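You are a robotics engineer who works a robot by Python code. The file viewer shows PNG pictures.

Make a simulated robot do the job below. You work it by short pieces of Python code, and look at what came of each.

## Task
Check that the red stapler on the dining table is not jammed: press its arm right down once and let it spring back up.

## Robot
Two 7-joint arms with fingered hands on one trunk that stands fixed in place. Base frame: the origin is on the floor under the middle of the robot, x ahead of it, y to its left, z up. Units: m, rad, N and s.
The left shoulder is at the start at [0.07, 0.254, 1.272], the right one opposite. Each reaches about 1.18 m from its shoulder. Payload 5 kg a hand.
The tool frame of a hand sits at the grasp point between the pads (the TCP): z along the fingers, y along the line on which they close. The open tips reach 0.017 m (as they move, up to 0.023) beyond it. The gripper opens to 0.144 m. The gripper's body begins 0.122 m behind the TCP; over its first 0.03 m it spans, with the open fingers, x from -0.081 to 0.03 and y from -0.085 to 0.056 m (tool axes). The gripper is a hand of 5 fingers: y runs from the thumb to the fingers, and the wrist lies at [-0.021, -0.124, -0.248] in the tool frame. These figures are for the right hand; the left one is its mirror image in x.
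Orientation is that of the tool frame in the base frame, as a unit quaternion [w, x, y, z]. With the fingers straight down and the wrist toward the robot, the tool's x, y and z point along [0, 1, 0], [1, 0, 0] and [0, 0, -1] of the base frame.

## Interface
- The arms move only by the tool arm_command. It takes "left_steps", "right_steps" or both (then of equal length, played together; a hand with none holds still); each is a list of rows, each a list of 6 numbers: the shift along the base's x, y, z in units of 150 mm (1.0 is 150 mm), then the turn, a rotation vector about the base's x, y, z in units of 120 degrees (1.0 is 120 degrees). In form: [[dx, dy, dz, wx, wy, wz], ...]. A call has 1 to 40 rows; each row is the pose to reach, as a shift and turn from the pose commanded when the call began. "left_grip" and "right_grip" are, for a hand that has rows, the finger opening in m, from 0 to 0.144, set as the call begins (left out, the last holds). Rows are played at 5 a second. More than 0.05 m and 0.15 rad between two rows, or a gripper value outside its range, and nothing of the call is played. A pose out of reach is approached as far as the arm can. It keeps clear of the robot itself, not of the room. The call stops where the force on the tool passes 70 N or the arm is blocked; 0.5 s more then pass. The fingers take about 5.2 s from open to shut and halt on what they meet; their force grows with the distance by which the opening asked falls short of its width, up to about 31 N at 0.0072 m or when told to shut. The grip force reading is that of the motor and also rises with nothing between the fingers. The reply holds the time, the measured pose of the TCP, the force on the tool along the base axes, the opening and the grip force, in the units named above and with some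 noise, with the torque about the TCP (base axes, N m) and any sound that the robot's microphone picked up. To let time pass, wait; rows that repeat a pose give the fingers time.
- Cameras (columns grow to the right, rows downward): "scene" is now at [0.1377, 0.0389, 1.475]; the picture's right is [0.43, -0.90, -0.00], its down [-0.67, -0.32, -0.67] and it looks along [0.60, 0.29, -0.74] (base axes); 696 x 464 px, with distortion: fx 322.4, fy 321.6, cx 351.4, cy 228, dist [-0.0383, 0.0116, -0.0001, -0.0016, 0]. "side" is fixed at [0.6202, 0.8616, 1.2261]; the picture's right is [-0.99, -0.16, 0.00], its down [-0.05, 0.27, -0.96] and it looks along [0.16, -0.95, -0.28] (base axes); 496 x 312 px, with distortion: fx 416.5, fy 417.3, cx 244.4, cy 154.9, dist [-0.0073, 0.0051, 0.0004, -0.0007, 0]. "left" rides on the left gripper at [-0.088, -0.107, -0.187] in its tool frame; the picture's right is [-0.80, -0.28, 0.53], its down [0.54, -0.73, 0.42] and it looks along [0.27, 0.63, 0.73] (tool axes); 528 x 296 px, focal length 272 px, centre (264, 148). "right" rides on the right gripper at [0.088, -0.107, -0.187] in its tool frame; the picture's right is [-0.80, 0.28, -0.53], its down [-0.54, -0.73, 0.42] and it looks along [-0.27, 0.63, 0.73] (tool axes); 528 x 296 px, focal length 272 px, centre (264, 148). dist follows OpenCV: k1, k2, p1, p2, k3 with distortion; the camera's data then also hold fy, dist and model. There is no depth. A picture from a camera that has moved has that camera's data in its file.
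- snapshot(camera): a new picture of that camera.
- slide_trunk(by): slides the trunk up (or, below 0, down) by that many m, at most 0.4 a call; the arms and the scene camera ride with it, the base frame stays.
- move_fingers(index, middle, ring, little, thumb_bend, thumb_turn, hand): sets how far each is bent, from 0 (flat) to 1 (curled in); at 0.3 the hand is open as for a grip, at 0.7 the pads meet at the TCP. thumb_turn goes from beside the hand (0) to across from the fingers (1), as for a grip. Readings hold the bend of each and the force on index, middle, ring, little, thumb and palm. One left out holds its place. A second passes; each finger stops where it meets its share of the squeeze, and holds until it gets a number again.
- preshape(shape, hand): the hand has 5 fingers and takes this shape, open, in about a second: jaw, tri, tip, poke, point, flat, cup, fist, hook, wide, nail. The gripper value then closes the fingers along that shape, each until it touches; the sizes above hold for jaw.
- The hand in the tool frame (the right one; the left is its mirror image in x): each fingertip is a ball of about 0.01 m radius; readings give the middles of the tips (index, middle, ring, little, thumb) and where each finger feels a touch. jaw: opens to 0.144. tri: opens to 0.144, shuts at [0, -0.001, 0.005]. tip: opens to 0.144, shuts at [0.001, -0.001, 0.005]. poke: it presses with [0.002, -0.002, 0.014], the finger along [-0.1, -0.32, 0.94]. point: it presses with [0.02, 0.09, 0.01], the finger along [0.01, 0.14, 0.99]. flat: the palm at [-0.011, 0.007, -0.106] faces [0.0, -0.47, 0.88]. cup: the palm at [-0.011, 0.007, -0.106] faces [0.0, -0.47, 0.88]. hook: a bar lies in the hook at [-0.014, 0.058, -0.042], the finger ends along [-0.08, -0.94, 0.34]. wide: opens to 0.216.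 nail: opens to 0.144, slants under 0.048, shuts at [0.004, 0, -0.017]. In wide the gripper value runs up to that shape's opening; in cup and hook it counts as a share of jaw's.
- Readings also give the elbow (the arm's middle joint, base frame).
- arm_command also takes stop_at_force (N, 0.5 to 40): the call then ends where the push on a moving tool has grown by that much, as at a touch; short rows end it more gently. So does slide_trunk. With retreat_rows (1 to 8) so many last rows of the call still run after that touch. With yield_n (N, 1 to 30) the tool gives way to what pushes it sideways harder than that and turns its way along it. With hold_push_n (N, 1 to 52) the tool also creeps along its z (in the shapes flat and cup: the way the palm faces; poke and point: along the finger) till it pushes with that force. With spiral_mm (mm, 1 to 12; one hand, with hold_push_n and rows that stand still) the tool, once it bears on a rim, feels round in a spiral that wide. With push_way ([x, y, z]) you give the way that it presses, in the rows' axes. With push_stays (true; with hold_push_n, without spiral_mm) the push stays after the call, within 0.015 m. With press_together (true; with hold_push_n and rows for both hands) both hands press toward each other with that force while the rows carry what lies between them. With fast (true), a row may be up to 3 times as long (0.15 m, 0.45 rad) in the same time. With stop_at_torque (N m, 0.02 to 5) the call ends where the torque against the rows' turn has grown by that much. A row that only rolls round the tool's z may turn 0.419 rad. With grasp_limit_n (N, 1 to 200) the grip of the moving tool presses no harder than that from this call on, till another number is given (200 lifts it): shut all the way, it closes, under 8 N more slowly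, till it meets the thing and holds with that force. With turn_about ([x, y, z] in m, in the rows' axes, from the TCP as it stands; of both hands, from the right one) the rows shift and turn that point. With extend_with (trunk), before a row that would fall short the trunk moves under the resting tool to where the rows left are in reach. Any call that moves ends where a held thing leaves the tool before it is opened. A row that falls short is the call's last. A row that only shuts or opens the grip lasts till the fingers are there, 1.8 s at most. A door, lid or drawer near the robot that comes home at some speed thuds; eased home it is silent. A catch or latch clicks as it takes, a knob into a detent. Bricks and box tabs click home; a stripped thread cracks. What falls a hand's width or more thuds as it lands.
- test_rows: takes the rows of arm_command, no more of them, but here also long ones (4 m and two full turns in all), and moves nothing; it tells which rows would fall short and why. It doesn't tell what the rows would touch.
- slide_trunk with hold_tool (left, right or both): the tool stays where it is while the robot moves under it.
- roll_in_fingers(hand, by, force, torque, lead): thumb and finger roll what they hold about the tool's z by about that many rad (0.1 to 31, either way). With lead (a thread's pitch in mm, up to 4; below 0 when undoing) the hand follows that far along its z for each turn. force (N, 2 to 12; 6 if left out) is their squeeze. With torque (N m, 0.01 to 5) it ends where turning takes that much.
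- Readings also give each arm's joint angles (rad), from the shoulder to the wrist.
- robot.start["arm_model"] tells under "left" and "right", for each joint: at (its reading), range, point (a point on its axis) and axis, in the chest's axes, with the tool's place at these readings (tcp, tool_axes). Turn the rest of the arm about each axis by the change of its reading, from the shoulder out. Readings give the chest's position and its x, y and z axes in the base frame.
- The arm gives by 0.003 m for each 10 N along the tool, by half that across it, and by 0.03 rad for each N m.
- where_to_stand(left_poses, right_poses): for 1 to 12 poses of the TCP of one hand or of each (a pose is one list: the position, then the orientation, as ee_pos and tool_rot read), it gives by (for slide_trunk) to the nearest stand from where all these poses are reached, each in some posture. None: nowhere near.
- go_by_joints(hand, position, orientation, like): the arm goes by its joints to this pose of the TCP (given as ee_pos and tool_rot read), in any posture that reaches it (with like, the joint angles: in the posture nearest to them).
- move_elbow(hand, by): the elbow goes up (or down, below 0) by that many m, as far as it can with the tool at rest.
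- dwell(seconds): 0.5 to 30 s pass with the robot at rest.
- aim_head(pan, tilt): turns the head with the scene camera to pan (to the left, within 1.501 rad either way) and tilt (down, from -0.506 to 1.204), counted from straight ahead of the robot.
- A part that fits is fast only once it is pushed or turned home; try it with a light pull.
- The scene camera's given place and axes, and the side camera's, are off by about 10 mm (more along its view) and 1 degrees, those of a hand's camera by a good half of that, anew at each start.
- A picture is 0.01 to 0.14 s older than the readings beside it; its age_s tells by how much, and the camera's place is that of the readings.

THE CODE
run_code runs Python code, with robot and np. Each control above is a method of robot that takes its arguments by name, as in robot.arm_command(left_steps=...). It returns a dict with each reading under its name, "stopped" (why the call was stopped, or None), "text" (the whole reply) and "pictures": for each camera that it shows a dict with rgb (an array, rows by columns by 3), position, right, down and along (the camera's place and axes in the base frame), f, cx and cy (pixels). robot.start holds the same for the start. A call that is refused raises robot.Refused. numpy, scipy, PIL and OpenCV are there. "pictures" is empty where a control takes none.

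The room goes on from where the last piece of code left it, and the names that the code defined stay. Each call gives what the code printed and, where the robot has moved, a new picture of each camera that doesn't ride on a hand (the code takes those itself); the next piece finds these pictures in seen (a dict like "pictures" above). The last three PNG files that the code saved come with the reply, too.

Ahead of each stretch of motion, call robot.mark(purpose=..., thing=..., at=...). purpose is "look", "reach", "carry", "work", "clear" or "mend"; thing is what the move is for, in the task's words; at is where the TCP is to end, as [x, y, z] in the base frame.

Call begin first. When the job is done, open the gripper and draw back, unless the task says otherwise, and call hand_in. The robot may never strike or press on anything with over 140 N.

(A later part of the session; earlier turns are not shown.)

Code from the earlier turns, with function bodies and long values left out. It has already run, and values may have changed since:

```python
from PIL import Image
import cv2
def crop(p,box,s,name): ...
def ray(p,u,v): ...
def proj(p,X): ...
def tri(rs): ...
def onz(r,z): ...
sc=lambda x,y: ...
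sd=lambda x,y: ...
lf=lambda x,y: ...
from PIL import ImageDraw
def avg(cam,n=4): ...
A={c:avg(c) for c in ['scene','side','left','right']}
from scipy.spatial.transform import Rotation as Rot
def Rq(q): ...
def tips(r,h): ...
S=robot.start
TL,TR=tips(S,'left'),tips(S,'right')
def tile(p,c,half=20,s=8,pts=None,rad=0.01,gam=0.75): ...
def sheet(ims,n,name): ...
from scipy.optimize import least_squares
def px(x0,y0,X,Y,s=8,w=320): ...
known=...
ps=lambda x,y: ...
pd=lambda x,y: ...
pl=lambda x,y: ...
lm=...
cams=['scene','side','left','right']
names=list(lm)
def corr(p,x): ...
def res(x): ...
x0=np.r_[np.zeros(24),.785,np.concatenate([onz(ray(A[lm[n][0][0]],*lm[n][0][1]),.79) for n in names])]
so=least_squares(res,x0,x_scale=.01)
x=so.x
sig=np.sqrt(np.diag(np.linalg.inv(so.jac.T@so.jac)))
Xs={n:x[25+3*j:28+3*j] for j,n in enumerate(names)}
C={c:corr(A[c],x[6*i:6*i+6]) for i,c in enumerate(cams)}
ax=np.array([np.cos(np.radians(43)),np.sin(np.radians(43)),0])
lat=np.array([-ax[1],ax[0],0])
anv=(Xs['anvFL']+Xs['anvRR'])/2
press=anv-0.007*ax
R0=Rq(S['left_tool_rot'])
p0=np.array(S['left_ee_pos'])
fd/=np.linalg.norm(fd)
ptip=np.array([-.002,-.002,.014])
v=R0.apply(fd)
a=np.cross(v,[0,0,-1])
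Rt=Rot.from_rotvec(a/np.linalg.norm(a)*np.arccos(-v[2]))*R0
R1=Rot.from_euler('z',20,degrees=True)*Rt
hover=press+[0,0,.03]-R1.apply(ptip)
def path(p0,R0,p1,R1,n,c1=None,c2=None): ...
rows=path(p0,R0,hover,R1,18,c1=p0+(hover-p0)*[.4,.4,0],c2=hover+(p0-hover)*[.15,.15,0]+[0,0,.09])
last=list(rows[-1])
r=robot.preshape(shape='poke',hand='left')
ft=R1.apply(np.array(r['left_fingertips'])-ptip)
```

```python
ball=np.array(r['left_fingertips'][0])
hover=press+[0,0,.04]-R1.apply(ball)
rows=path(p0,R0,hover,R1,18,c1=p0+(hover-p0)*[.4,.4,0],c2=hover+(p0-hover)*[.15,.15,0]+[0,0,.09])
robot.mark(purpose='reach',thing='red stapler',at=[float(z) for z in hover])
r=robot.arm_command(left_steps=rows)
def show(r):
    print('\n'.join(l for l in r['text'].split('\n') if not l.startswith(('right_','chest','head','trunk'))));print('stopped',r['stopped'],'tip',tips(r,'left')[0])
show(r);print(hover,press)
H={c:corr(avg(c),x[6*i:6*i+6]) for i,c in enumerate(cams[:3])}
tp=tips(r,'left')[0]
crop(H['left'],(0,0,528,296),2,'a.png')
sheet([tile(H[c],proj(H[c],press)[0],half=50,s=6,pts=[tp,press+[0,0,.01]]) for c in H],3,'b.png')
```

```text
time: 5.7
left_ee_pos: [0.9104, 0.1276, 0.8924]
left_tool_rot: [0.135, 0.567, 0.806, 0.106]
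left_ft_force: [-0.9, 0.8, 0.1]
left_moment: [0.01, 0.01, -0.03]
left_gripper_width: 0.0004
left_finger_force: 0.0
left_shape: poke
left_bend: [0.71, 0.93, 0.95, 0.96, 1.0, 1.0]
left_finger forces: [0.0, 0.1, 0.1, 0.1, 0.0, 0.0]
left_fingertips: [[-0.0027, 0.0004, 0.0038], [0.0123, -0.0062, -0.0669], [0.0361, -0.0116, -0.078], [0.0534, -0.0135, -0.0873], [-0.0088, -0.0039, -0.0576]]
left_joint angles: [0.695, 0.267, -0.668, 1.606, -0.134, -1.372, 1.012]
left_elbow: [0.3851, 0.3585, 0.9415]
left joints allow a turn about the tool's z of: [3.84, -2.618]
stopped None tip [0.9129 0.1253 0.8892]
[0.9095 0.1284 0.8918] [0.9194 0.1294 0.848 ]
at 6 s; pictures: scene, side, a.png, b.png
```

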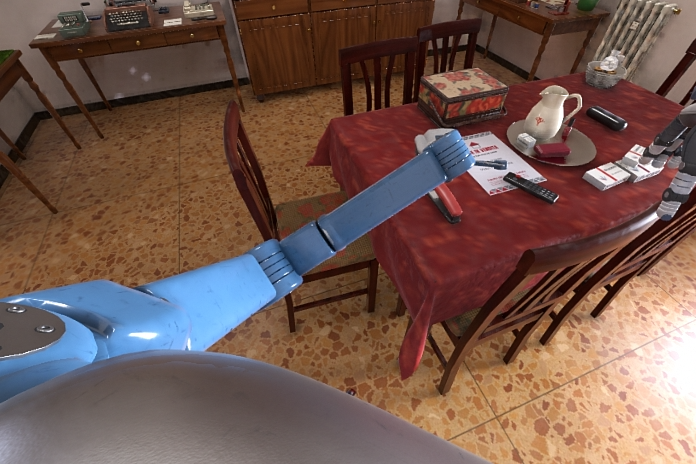

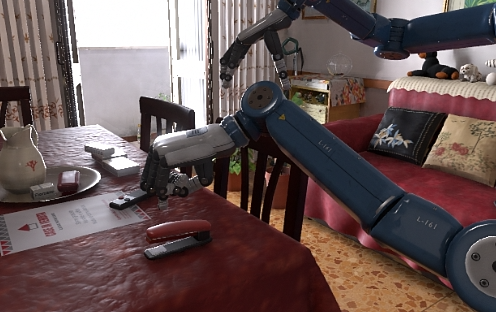

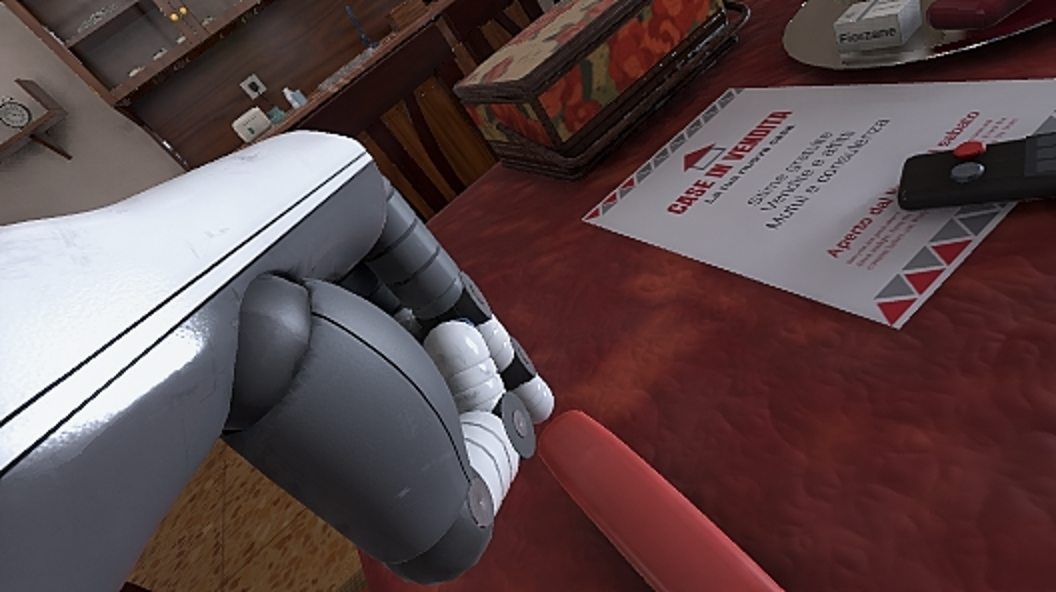

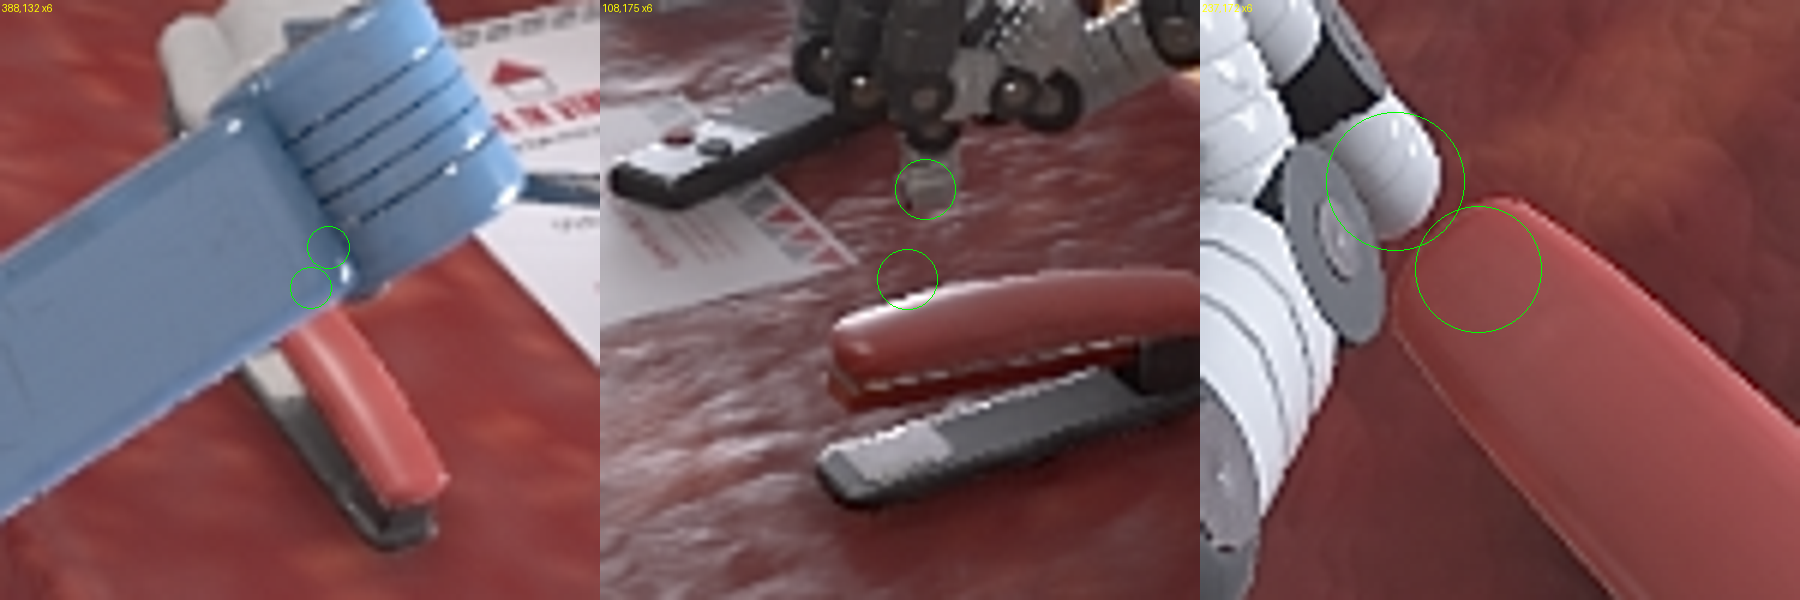

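```python
def leftcam(r):
    dR=Rq(r['left_tool_rot'])*R0.inv()
    return corr(avg('left'),np.r_[dR.apply(x[12:15]),dR.apply(x[15:18])])
H['left']=leftcam(r)
def ortho(p,z,s=6000):
    a,b=np.meshgrid(np.arange(-.11,.05,1/s),np.arange(.04,-.04,-1/s))
    X=np.r_[press[:2],z]+a[...,None]*ax+b[...,None]*lat
    uv=proj(p,X.reshape(-1,3)).reshape(*a.shape,2).astype(np.float32)
    im=Image.fromarray(np.clip(cv2.remap(np.asarray(p['rgb'],np.float32),uv[...,0],uv[...,1],cv2.INTER_CUBIC)*1.4,0,255).astype(np.uint8))
    d=ImageDraw.Draw(im);d.line((0,.04*s,im.width,.04*s),fill=(0,255,0))
    for k in range(16):d.line((k*.01*s,.04*s-(30 if k==11 else 6),k*.01*s,.04*s+(30 if k==11 else 6)),fill=(0,255,0))
    return im
ortho(H['left'],.848).save('a.png')
tile(H['left'],proj(H['left'],press)[0],half=50,s=8,pts=[tp,press+[0,0,.01]],rad=.008).save('b.png')
print((tp-press)@ax,(tp-press)@lat,(H['left']['position']-press)@lat)
for n,u in [('pTL',(582,219)),('pBL',(899,329)),('pTR',(731,87)),('btn',(969,149))]:print(n,proj(H['left'],Xs[n])[0],np.array(u)/2-.5)
# side profile on the stapler's mid plane
def prof(p,off=0,s=6000):
    a,b=np.meshgrid(np.arange(.05,-.14,-1/s),np.arange(.91,.775,-1/s))
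    X=np.r_[press[:2],0]+off*lat+a[...,None]*ax+b[...,None]*np.array([0,0,1])
    uv=proj(p,X.reshape(-1,3)).reshape(*a.shape,2).astype(np.float32)
    im=Image.fromarray(np.clip(cv2.remap(np.asarray(p['rgb'],np.float32),uv[...,0],uv[...,1],cv2.INTER_CUBIC)*1.6,0,255).astype(np.uint8))
    d=ImageDraw.Draw(im)
    for z in np.arange(.78,.905,.01):d.line((.05*s-5,(.91-z)*s,.05*s+5,(.91-z)*s),fill=(0,255,0));d.text((2,(.91-z)*s-5),'%.2f'%z,fill=(0,255,0))
    return im
prof(H['side']).save('c.png')
```

```text
-0.007546977841607951 0.0014211979088099595 0.007645157399012399
pTL [288.8057 111.1294] [290.5 109. ]
pBL [452.8187 165.1325] [449. 164.]
pTR [363.0174  44.3193] [365.  43.]
btn [486.1568  72.6844] [484.  74.]
at 6 s; pictures: a.png, b.png, c.png
```

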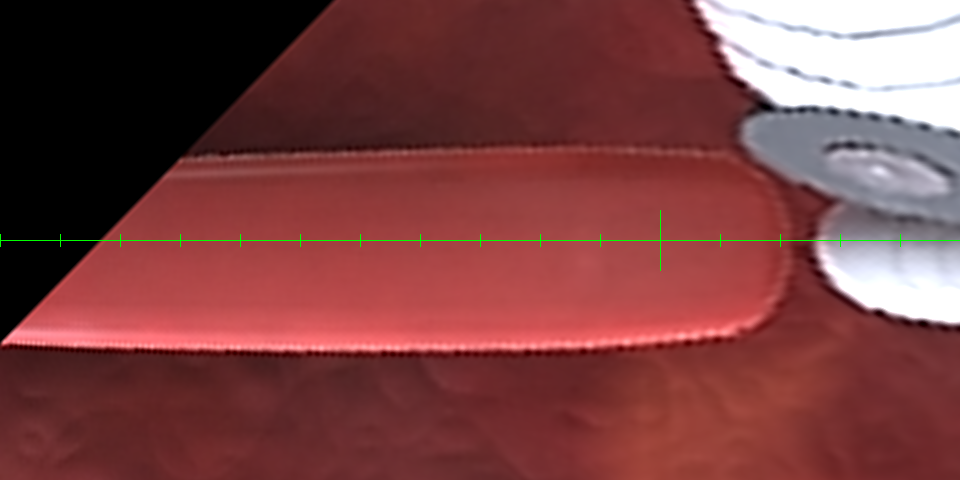

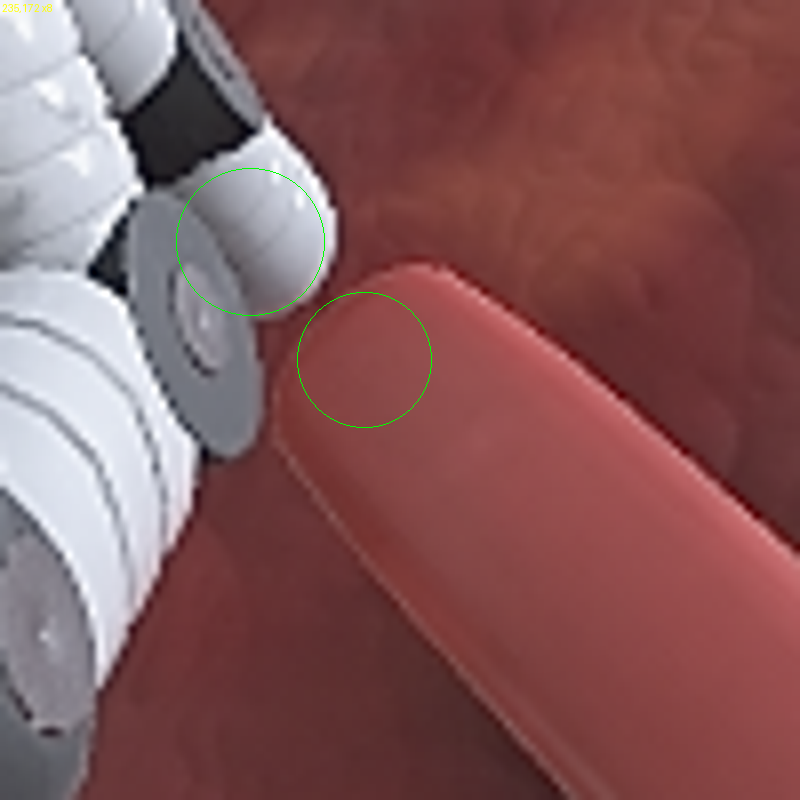

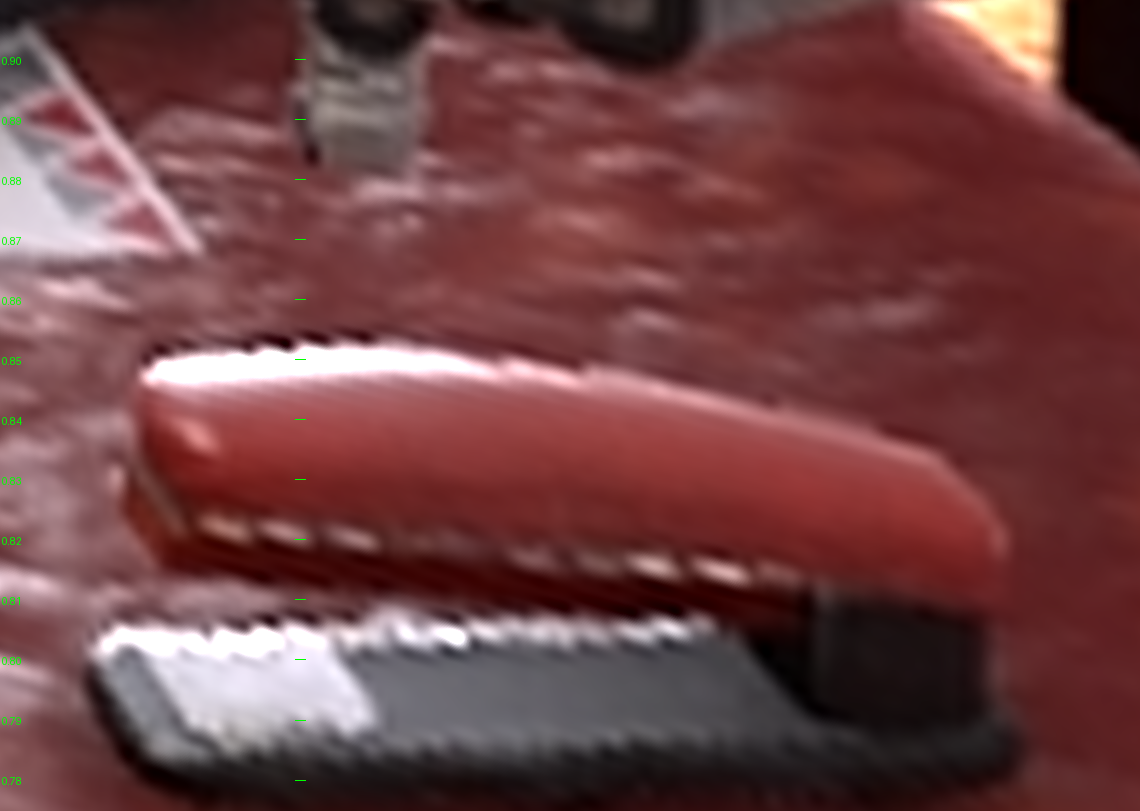

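```python
dzs=np.r_[np.arange(.005,.031,.005),np.arange(.033,.046,.003),np.arange(.047,.0635,.002)]
rows=[]
for dz in dzs:
    d=min(dz/.02,1)*(.0015*ax-.0014*lat)+np.clip((dz-.032)/.022,0,1)*.003*ax+[0,0,-dz]
    rows.append([float(z) for z in np.r_[d/.15,0,0,0]])
robot.mark(purpose='work',thing='red stapler',at=[float(z) for z in hover+.0045*ax-.0014*lat+[0,0,-.052]])
r=robot.arm_command(left_steps=rows,stop_at_force=22)
show(r)
sv=corr(avg('side',2),x[6:12]);prof(sv).save('a.png');crop(sv,(120,180,230,275),9,'b.png')
crop(avg('left',1),(0,0,528,296),2,'c.png')
```

```text
time: 10.2
left_ee_pos: [0.9125, 0.1289, 0.8377]
left_tool_rot: [0.139, 0.567, 0.805, 0.108]
left_ft_force: [0.1, 2.0, 17.9]
left_moment: [0.02, -0.12, 0.02]
left_gripper_width: 0.0004
left_finger_force: 0.2
left_shape: poke
left_bend: [0.71, 0.93, 0.95, 0.96, 1.0, 1.0]
left_finger forces: [17.2, 0.0, 0.0, 0.1, 0.0, 0.0]
left_fingertips: [[-0.0031, 0.0007, 0.0046], [0.0123, -0.0062, -0.0669], [0.0361, -0.0116, -0.078], [0.0534, -0.0135, -0.0873], [-0.0088, -0.0039, -0.0576]]
left_touch: [[-0.0021, 0.0021, 0.013], -, -, -, -]
left_joint angles: [0.649, 0.265, -0.686, 1.536, -0.182, -1.267, 1.063]
left_elbow: [0.3689, 0.3553, 0.9216]
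left joints allow a turn about the tool's z of: [3.665, -2.443]
heard: thud
stopped None tip [0.9157 0.1263 0.8339]
at 10 s; pictures: scene, side, a.png, b.png, c.png
```

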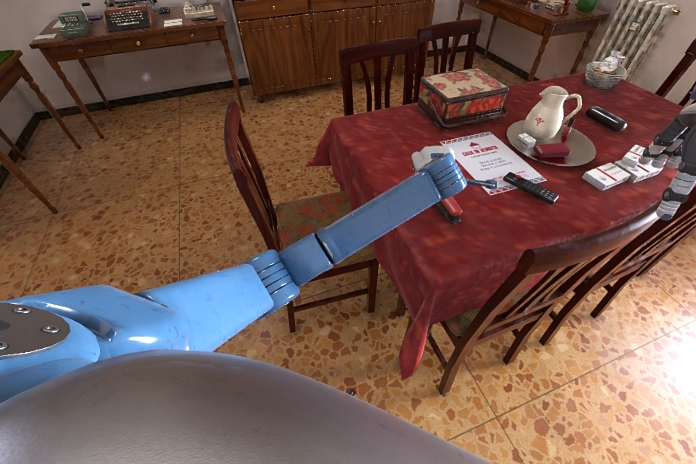

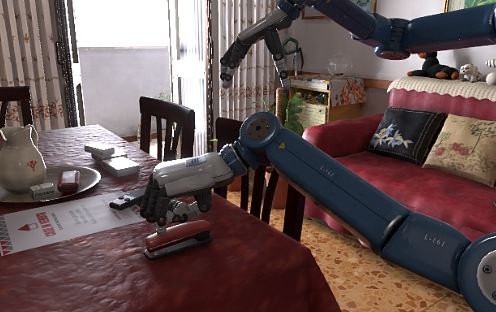

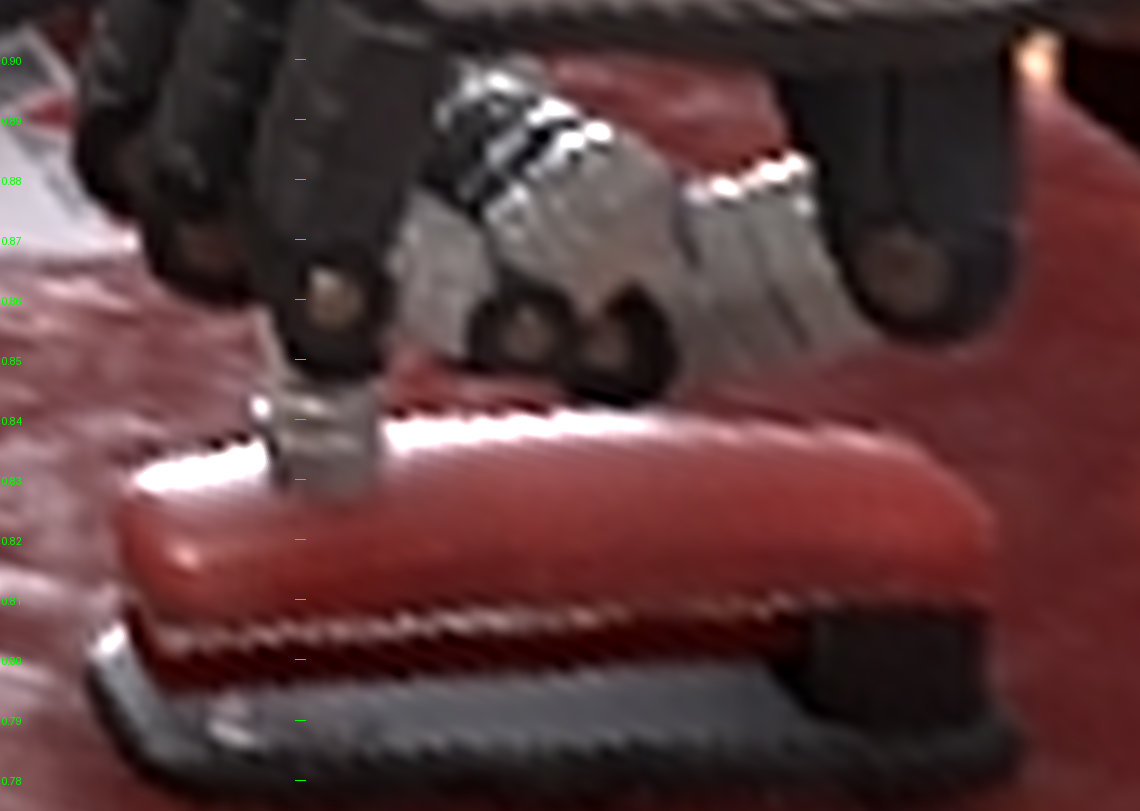

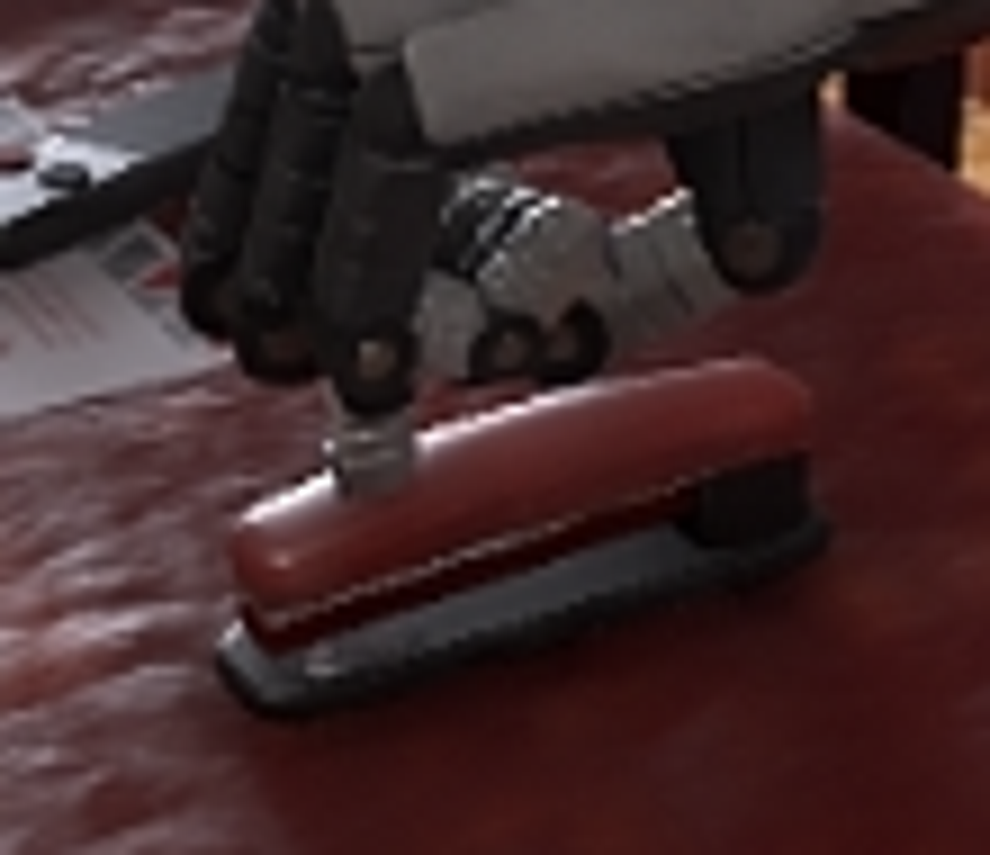

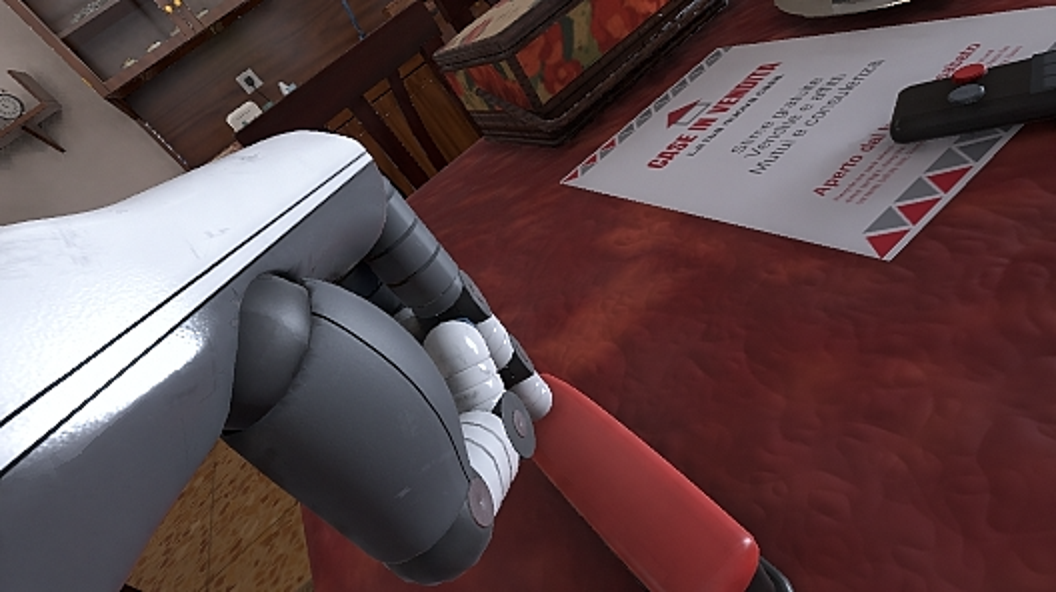

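```python
rA=r;svA=sv
robot.mark(purpose='work',thing='red stapler',at=[0.9125,0.1289,0.834])
r=robot.arm_command(left_steps=[[0,0,-d/.15,0,0,0] for d in (.0012,.0024,.0036,.0048,.006)],stop_at_force=12)
show(r)
sv=corr(avg('side',2),x[6:12]);prof(sv).save('a.png');crop(sv,(120,180,230,275),9,'b.png')
```

```text
time: 11.4
left_ee_pos: [0.9149, 0.1299, 0.8374]
left_tool_rot: [0.142, 0.566, 0.805, 0.111]
left_ft_force: [0.1, 2.9, 26.5]
left_moment: [0.0, -0.17, 0.0]
left_gripper_width: 0.0004
left_finger_force: 0.1
left_shape: poke
left_bend: [0.71, 0.93, 0.95, 0.96, 1.0, 1.0]
left_finger forces: [26.4, 0.0, 0.1, 0.1, 0.0, 0.0]
left_fingertips: [[-0.0031, 0.0007, 0.0046], [0.0123, -0.0062, -0.0669], [0.0361, -0.0116, -0.078], [0.0534, -0.0135, -0.0873], [-0.0088, -0.0039, -0.0576]]
left_touch: [[-0.0012, 0.003, 0.0142], -, -, -, -]
left_joint angles: [0.648, 0.265, -0.684, 1.534, -0.187, -1.26, 1.066]
left_elbow: [0.363, 0.357, 0.9215]
left joints allow a turn about the tool's z of: [3.316, -2.443]
stopped None tip [0.9181 0.1273 0.8337]
at 11 s; pictures: scene, side, a.png, b.png
```

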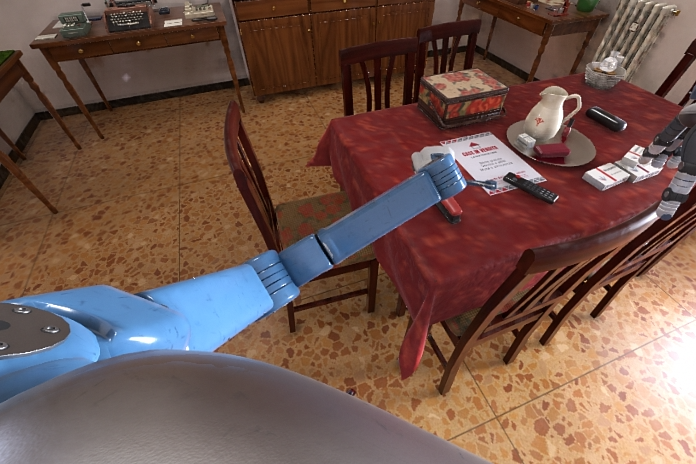

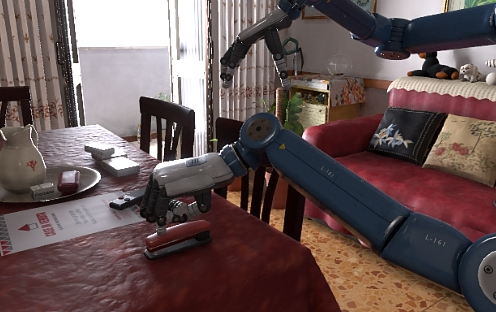

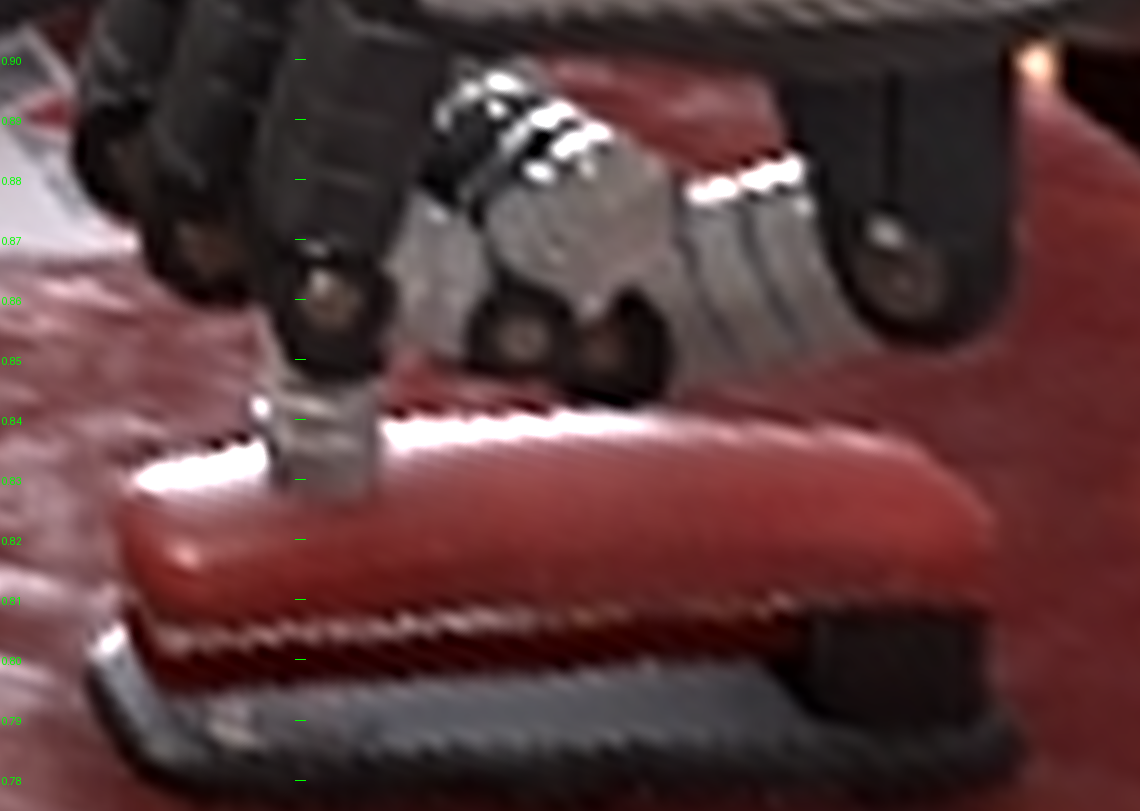

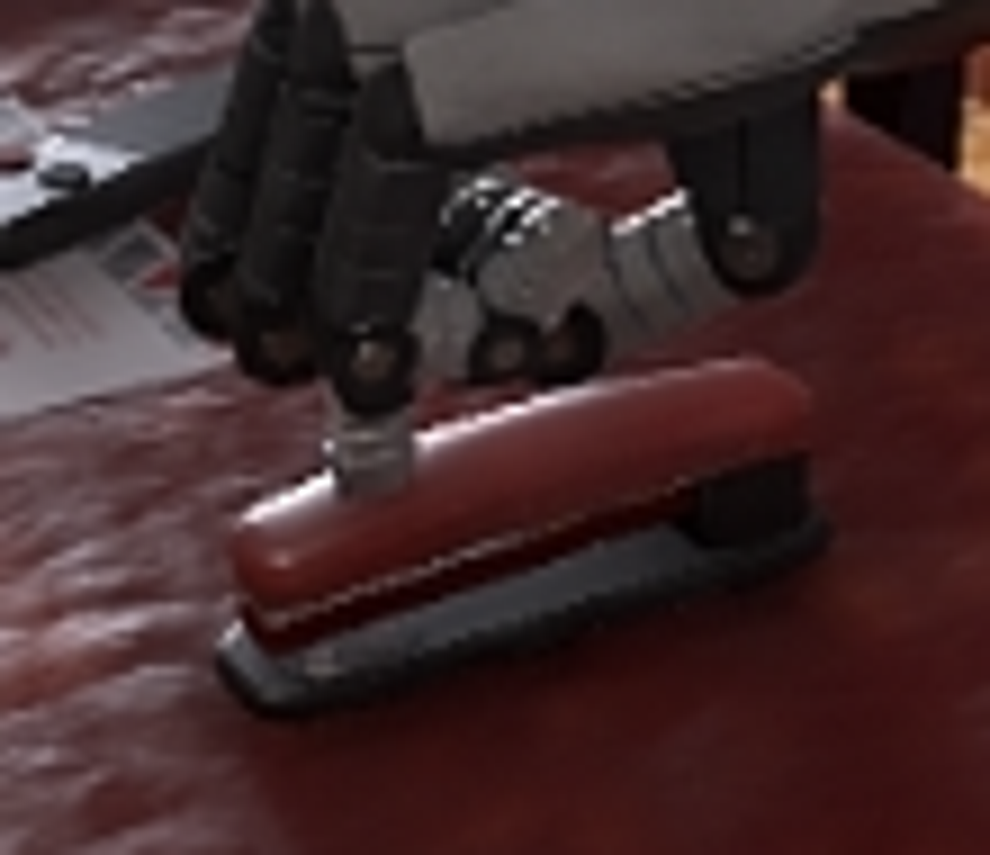

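```python
sv=corr(avg('side',6),x[6:12])
def boost(p,g=.55):
    q=dict(p);q['rgb']=160*(np.asarray(p['rgb'],float)/160)**g;return q
a1=prof(boost(H['side'])).crop((40,300,640,810));a2=prof(boost(sv)).crop((40,300,640,810))
sheet([a1,a2],2,'a.png')
def nn(p):
    im=Image.fromarray(np.clip(boost(p)['rgb']*1.6,0,255).astype(np.uint8)).crop((140,225,176,263));return im.resize((36*18,38*18),Image.NEAREST)
sheet([nn(H['side']),nn(sv)],2,'b.png')
g=lambda p:np.asarray(p['rgb'],np.float32)[234:253,143:158].mean(2)
W=np.eye(2,3,dtype=np.float32)
print(cv2.findTransformECC(g(svA),g(sv),W,cv2.MOTION_TRANSLATION,(3,100,1e-6),None,1))
```

```text
(0.9984496974988789, array([[ 1.    ,  0.    ,  0.0037],
       [ 0.    ,  1.    , -0.0077]], dtype=float32))
at 11 s; pictures: a.png, b.png
```

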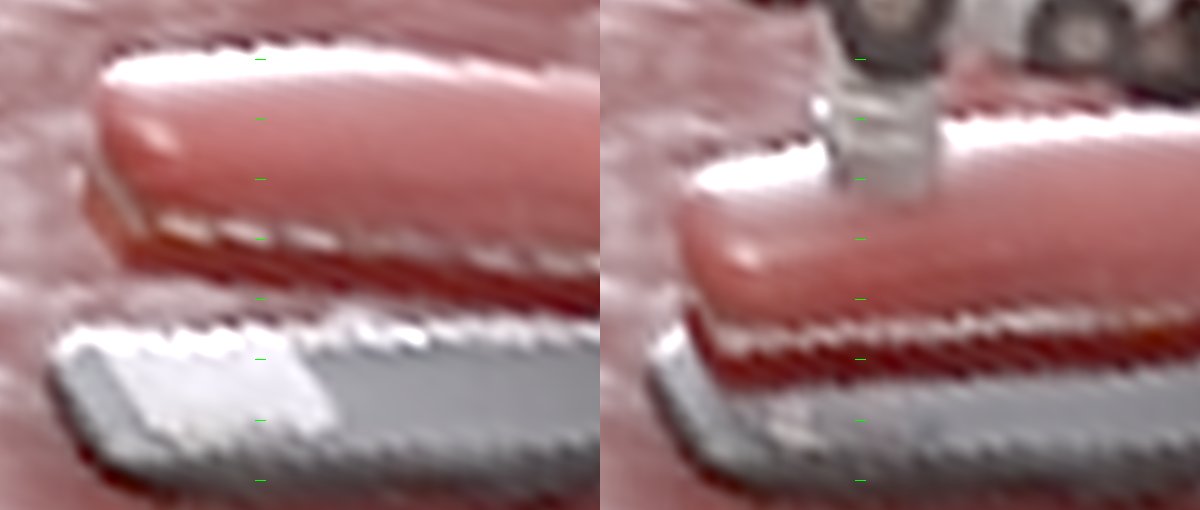

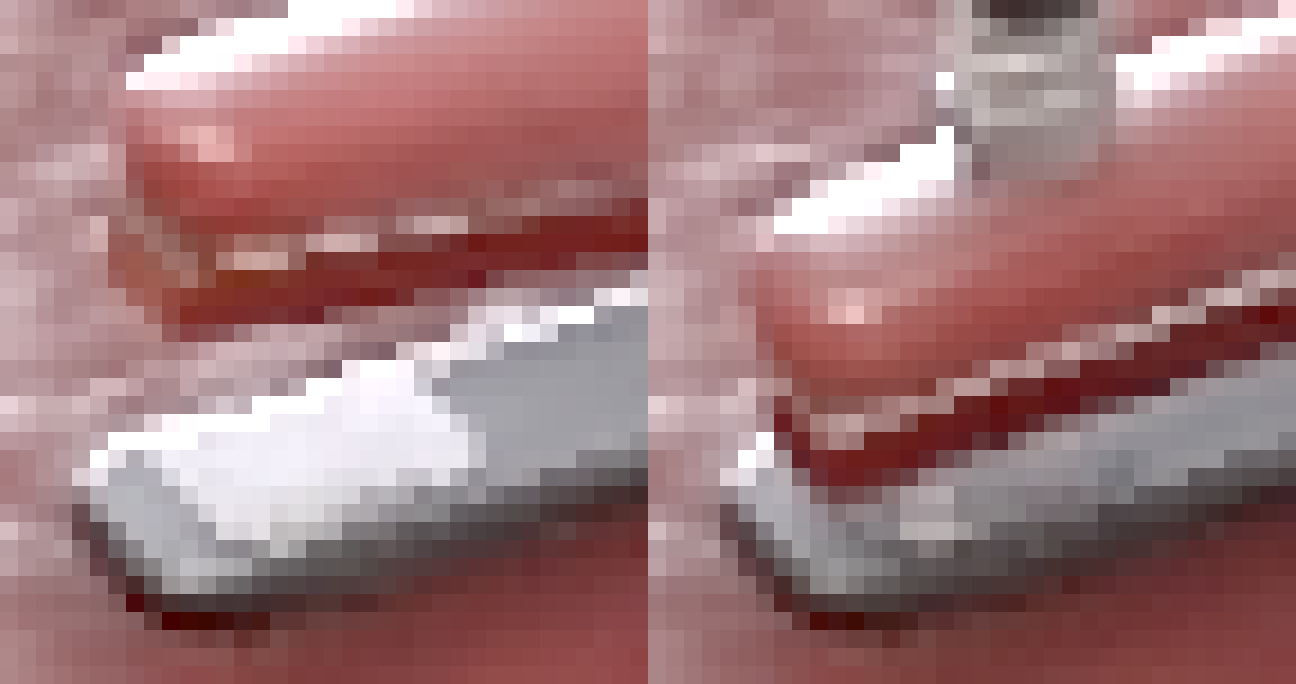

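```python
svB=sv
robot.mark(purpose='work',thing='red stapler',at=[0.915,0.130,0.835])
r=robot.arm_command(left_steps=[[0,0,-d/.15,0,0,0] for d in (.002,.004,.006,.008)],stop_at_force=14)
show(r)
sv=corr(avg('side',3),x[6:12]);prof(sv).save('a.png')
print(cv2.findTransformECC(g(svB),g(sv),np.eye(2,3,dtype=np.float32),cv2.MOTION_TRANSLATION,(3,100,1e-6),None,1))
```

```text
time: 12.8
left_ee_pos: [0.9147, 0.1297, 0.8363]
left_tool_rot: [0.145, 0.565, 0.805, 0.11]
left_ft_force: [-0.2, 4.9, 37.2]
left_moment: [-0.07, -0.16, -0.03]
left_gripper_width: 0.0004
left_finger_force: 0.1
left_shape: poke
left_bend: [0.71, 0.93, 0.95, 0.96, 1.0, 1.0]
left_finger forces: [36.6, 0.0, 0.0, 0.1, 0.0, 0.1]
left_fingertips: [[-0.003, -0.0003, 0.0045], [0.0123, -0.0062, -0.0669], [0.0361, -0.0116, -0.078], [0.0534, -0.0135, -0.0873], [-0.0088, -0.0045, -0.058]]
left_touch: [[-0.0023, -0.0007, 0.0114], -, -, -, -]
left_joint angles: [0.644, 0.262, -0.682, 1.529, -0.194, -1.25, 1.072]
left_elbow: [0.3677, 0.3545, 0.9223]
left joints allow a turn about the tool's z of: [3.142, -2.443]
stopped None tip [0.917  0.1268 0.8323]
(0.9987952661578103, array([[ 1.    ,  0.    , -0.0109],
       [ 0.    ,  1.    , -0.0125]], dtype=float32))
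at 13 s; pictures: scene, side, a.png
```

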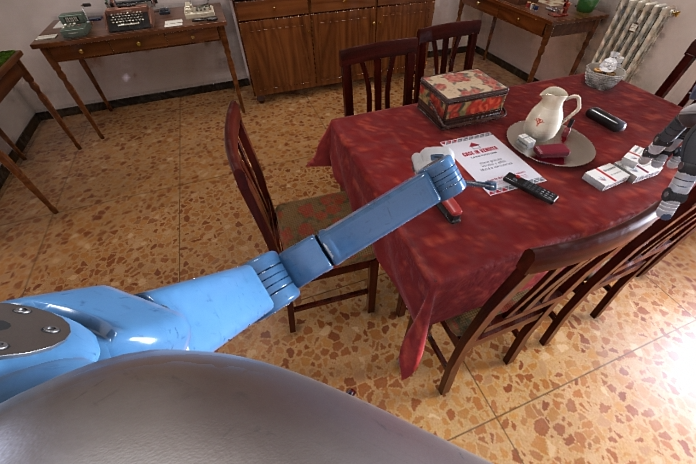

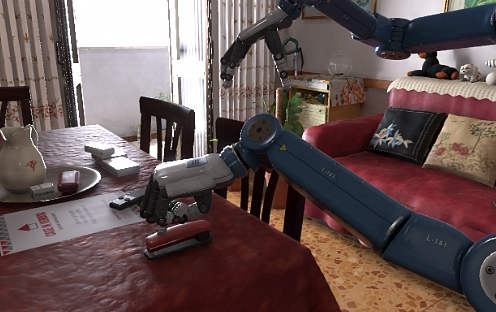

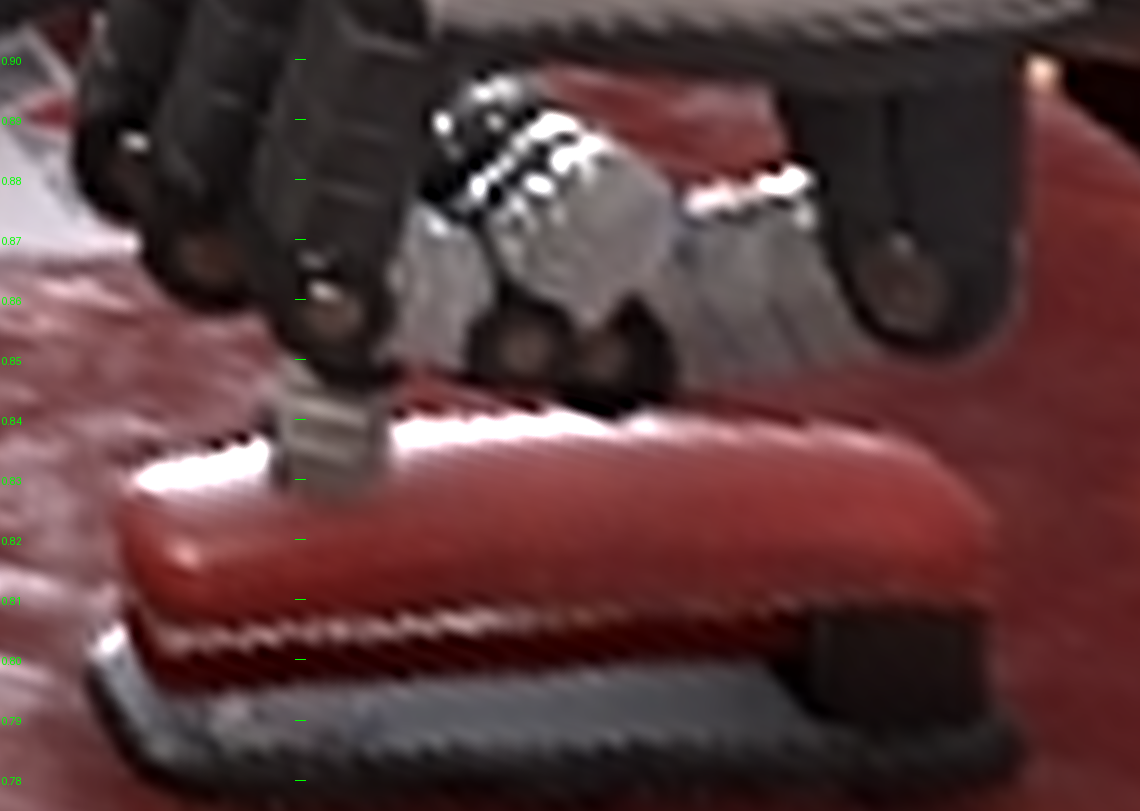

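```python
cmd=hover+.0045*ax-.0014*lat+[0,0,-.077]
ds=[np.array([0,0,dz])-np.clip((dz-.025)/.02,0,1)*.003*ax for dz in (.006,.015,.025,.035,.046,.06,.078)]
q0=ds[-1];q2=np.array([-.12,.04,.20]);q1=q0+[0,0,.085]
for s in (.13,.28,.44,.60,.75,.87,.96,1):ds.append((1-s)**2*q0+2*s*(1-s)*q1+s*s*q2)
rows=[[float(z) for z in np.r_[d/.15,0,0,0]] for d in ds]
t=robot.test_rows(left_steps=rows)['text'];print(t)
assert 'every row is in reach' in t
robot.mark(purpose='clear',thing='red stapler',at=[float(z) for z in cmd+q2])
r=robot.arm_command(left_steps=rows);show(r)
if r['stopped'] is None:
    r=robot.preshape(shape='jaw',hand='left');show(r)
sv=corr(avg('side',3),x[6:12]);sn=avg('scene',3)
sheet([tile(A['side'],(180,238),45,6),tile(sv,(180,238),45,6),tile(A['scene'],(450,200),45,6),tile(sn,(450,200),45,6)],2,'a.png')
g2=lambda p:np.asarray(p['rgb'],np.float32)[217:262,142:215].mean(2)
print(cv2.findTransformECC(g2(A['side']),g2(sv),np.eye(2,3,dtype=np.float32),cv2.MOTION_EUCLIDEAN,(3,100,1e-6),None,1))
```

```text
every row is in reach
left fingertips at the last pose, as now bent (base frame): [[0.794, 0.167, 1.012], [0.76, 0.178, 1.075], [0.744, 0.198, 1.082], [0.734, 0.214, 1.088], [0.771, 0.158, 1.069]]
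time: 17.1
left_ee_pos: [0.791, 0.168, 1.0157]
left_tool_rot: [0.134, 0.567, 0.806, 0.105]
left_ft_force: [0.0, -0.5, -0.1]
left_moment: [-0.03, -0.02, -0.01]
left_gripper_width: 0.0004
left_finger_force: 0.0
left_shape: poke
left_bend: [0.71, 0.93, 0.95, 0.96, 1.0, 1.0]
left_finger forces: [0.1, 0.0, 0.0, 0.1, 0.0, 0.0]
left_fingertips: [[-0.0041, -0.0023, 0.0029], [0.0123, -0.0062, -0.0669], [0.0361, -0.0116, -0.078], [0.0534, -0.0135, -0.0873], [-0.0088, -0.0045, -0.058]]
left_joint angles: [0.677, 0.384, -0.583, 2.046, -0.03, -1.723, 0.929]
left_elbow: [0.3703, 0.4119, 0.9438]
left joints allow a turn about the tool's z of: [4.363, -1.047]
stopped None tip [0.7913 0.1634 1.0126]
time: 18.1
left_ee_pos: [0.7911, 0.1681, 1.0154]
left_tool_rot: [0.134, 0.568, 0.805, 0.105]
left_ft_force: [0.6, 1.1, -0.2]
left_moment: [0.0, -0.02, -0.01]
left_gripper_width: 0.1342
left_finger_force: 0.0
left_shape: jaw
left_bend: [0.31, 0.32, 0.36, 0.41, 0.34, 0.98]
left_finger forces: [0.1, 0.1, 0.0, 0.0, 0.0, 0.0]
left_fingertips: [[-0.0081, 0.0802, 0.0056], [0.0175, 0.0775, 0.0064], [0.0386, 0.0726, 0.0018], [0.062, 0.0666, -0.0198], [0.0003, -0.0789, 0.0034]]
left_joint angles: [0.675, 0.384, -0.583, 2.046, -0.028, -1.719, 0.929]
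left_elbow: [0.3703, 0.4119, 0.9438]
stopped None tip [0.8667 0.1872 1.0367]
(0.9802738557529023, array([[ 1.    , -0.0003, -0.1953],
       [ 0.0003,  1.    , -0.0202]], dtype=float32))
at 20 s; pictures: scene, side, a.png
```

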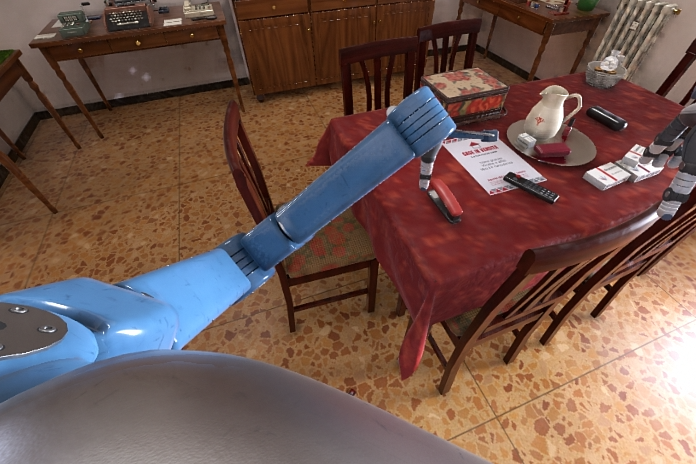

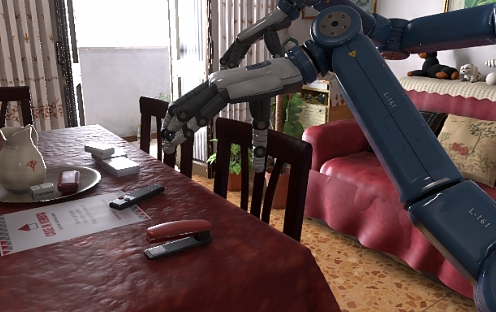

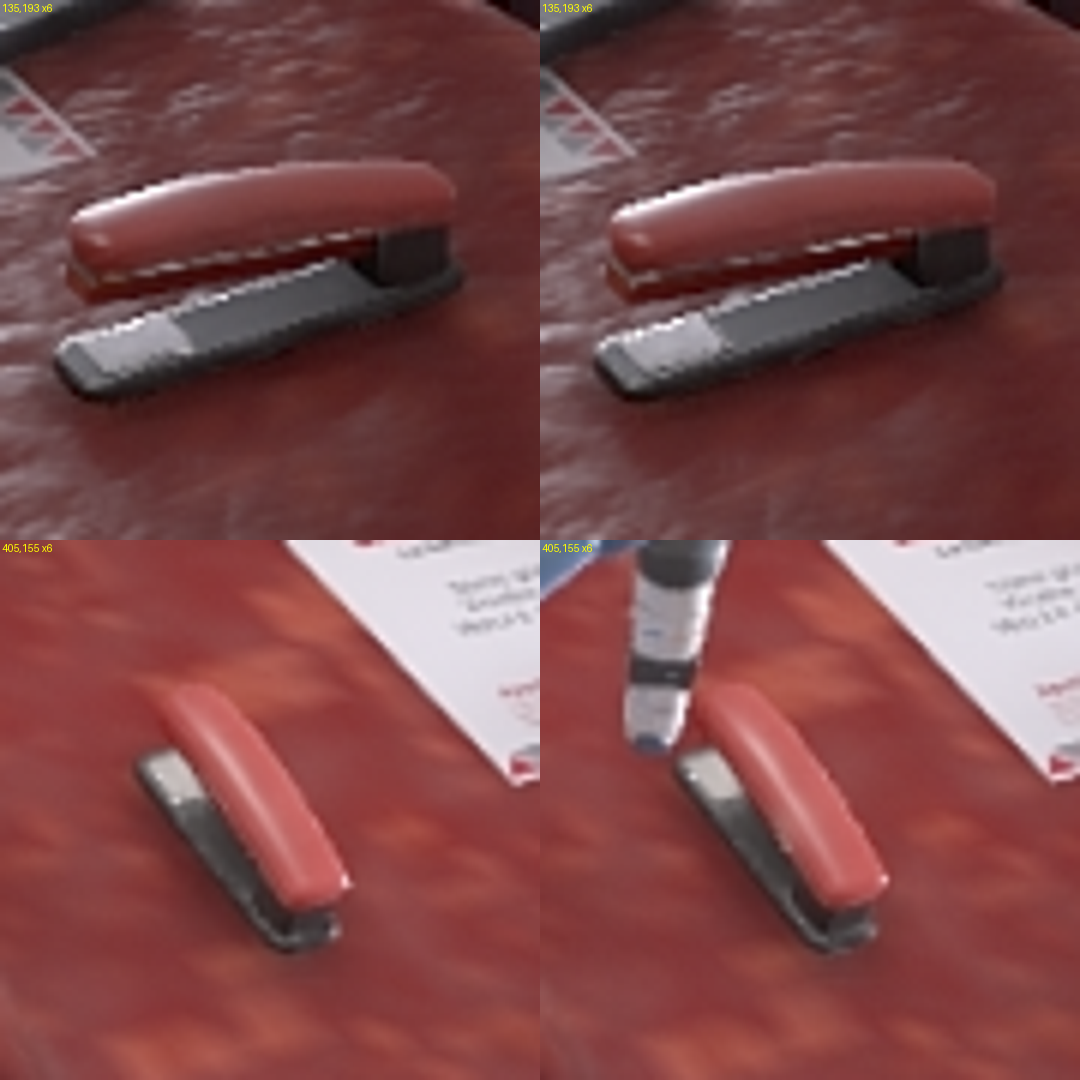

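Request:
hand_in()

```text
Handed in.
```

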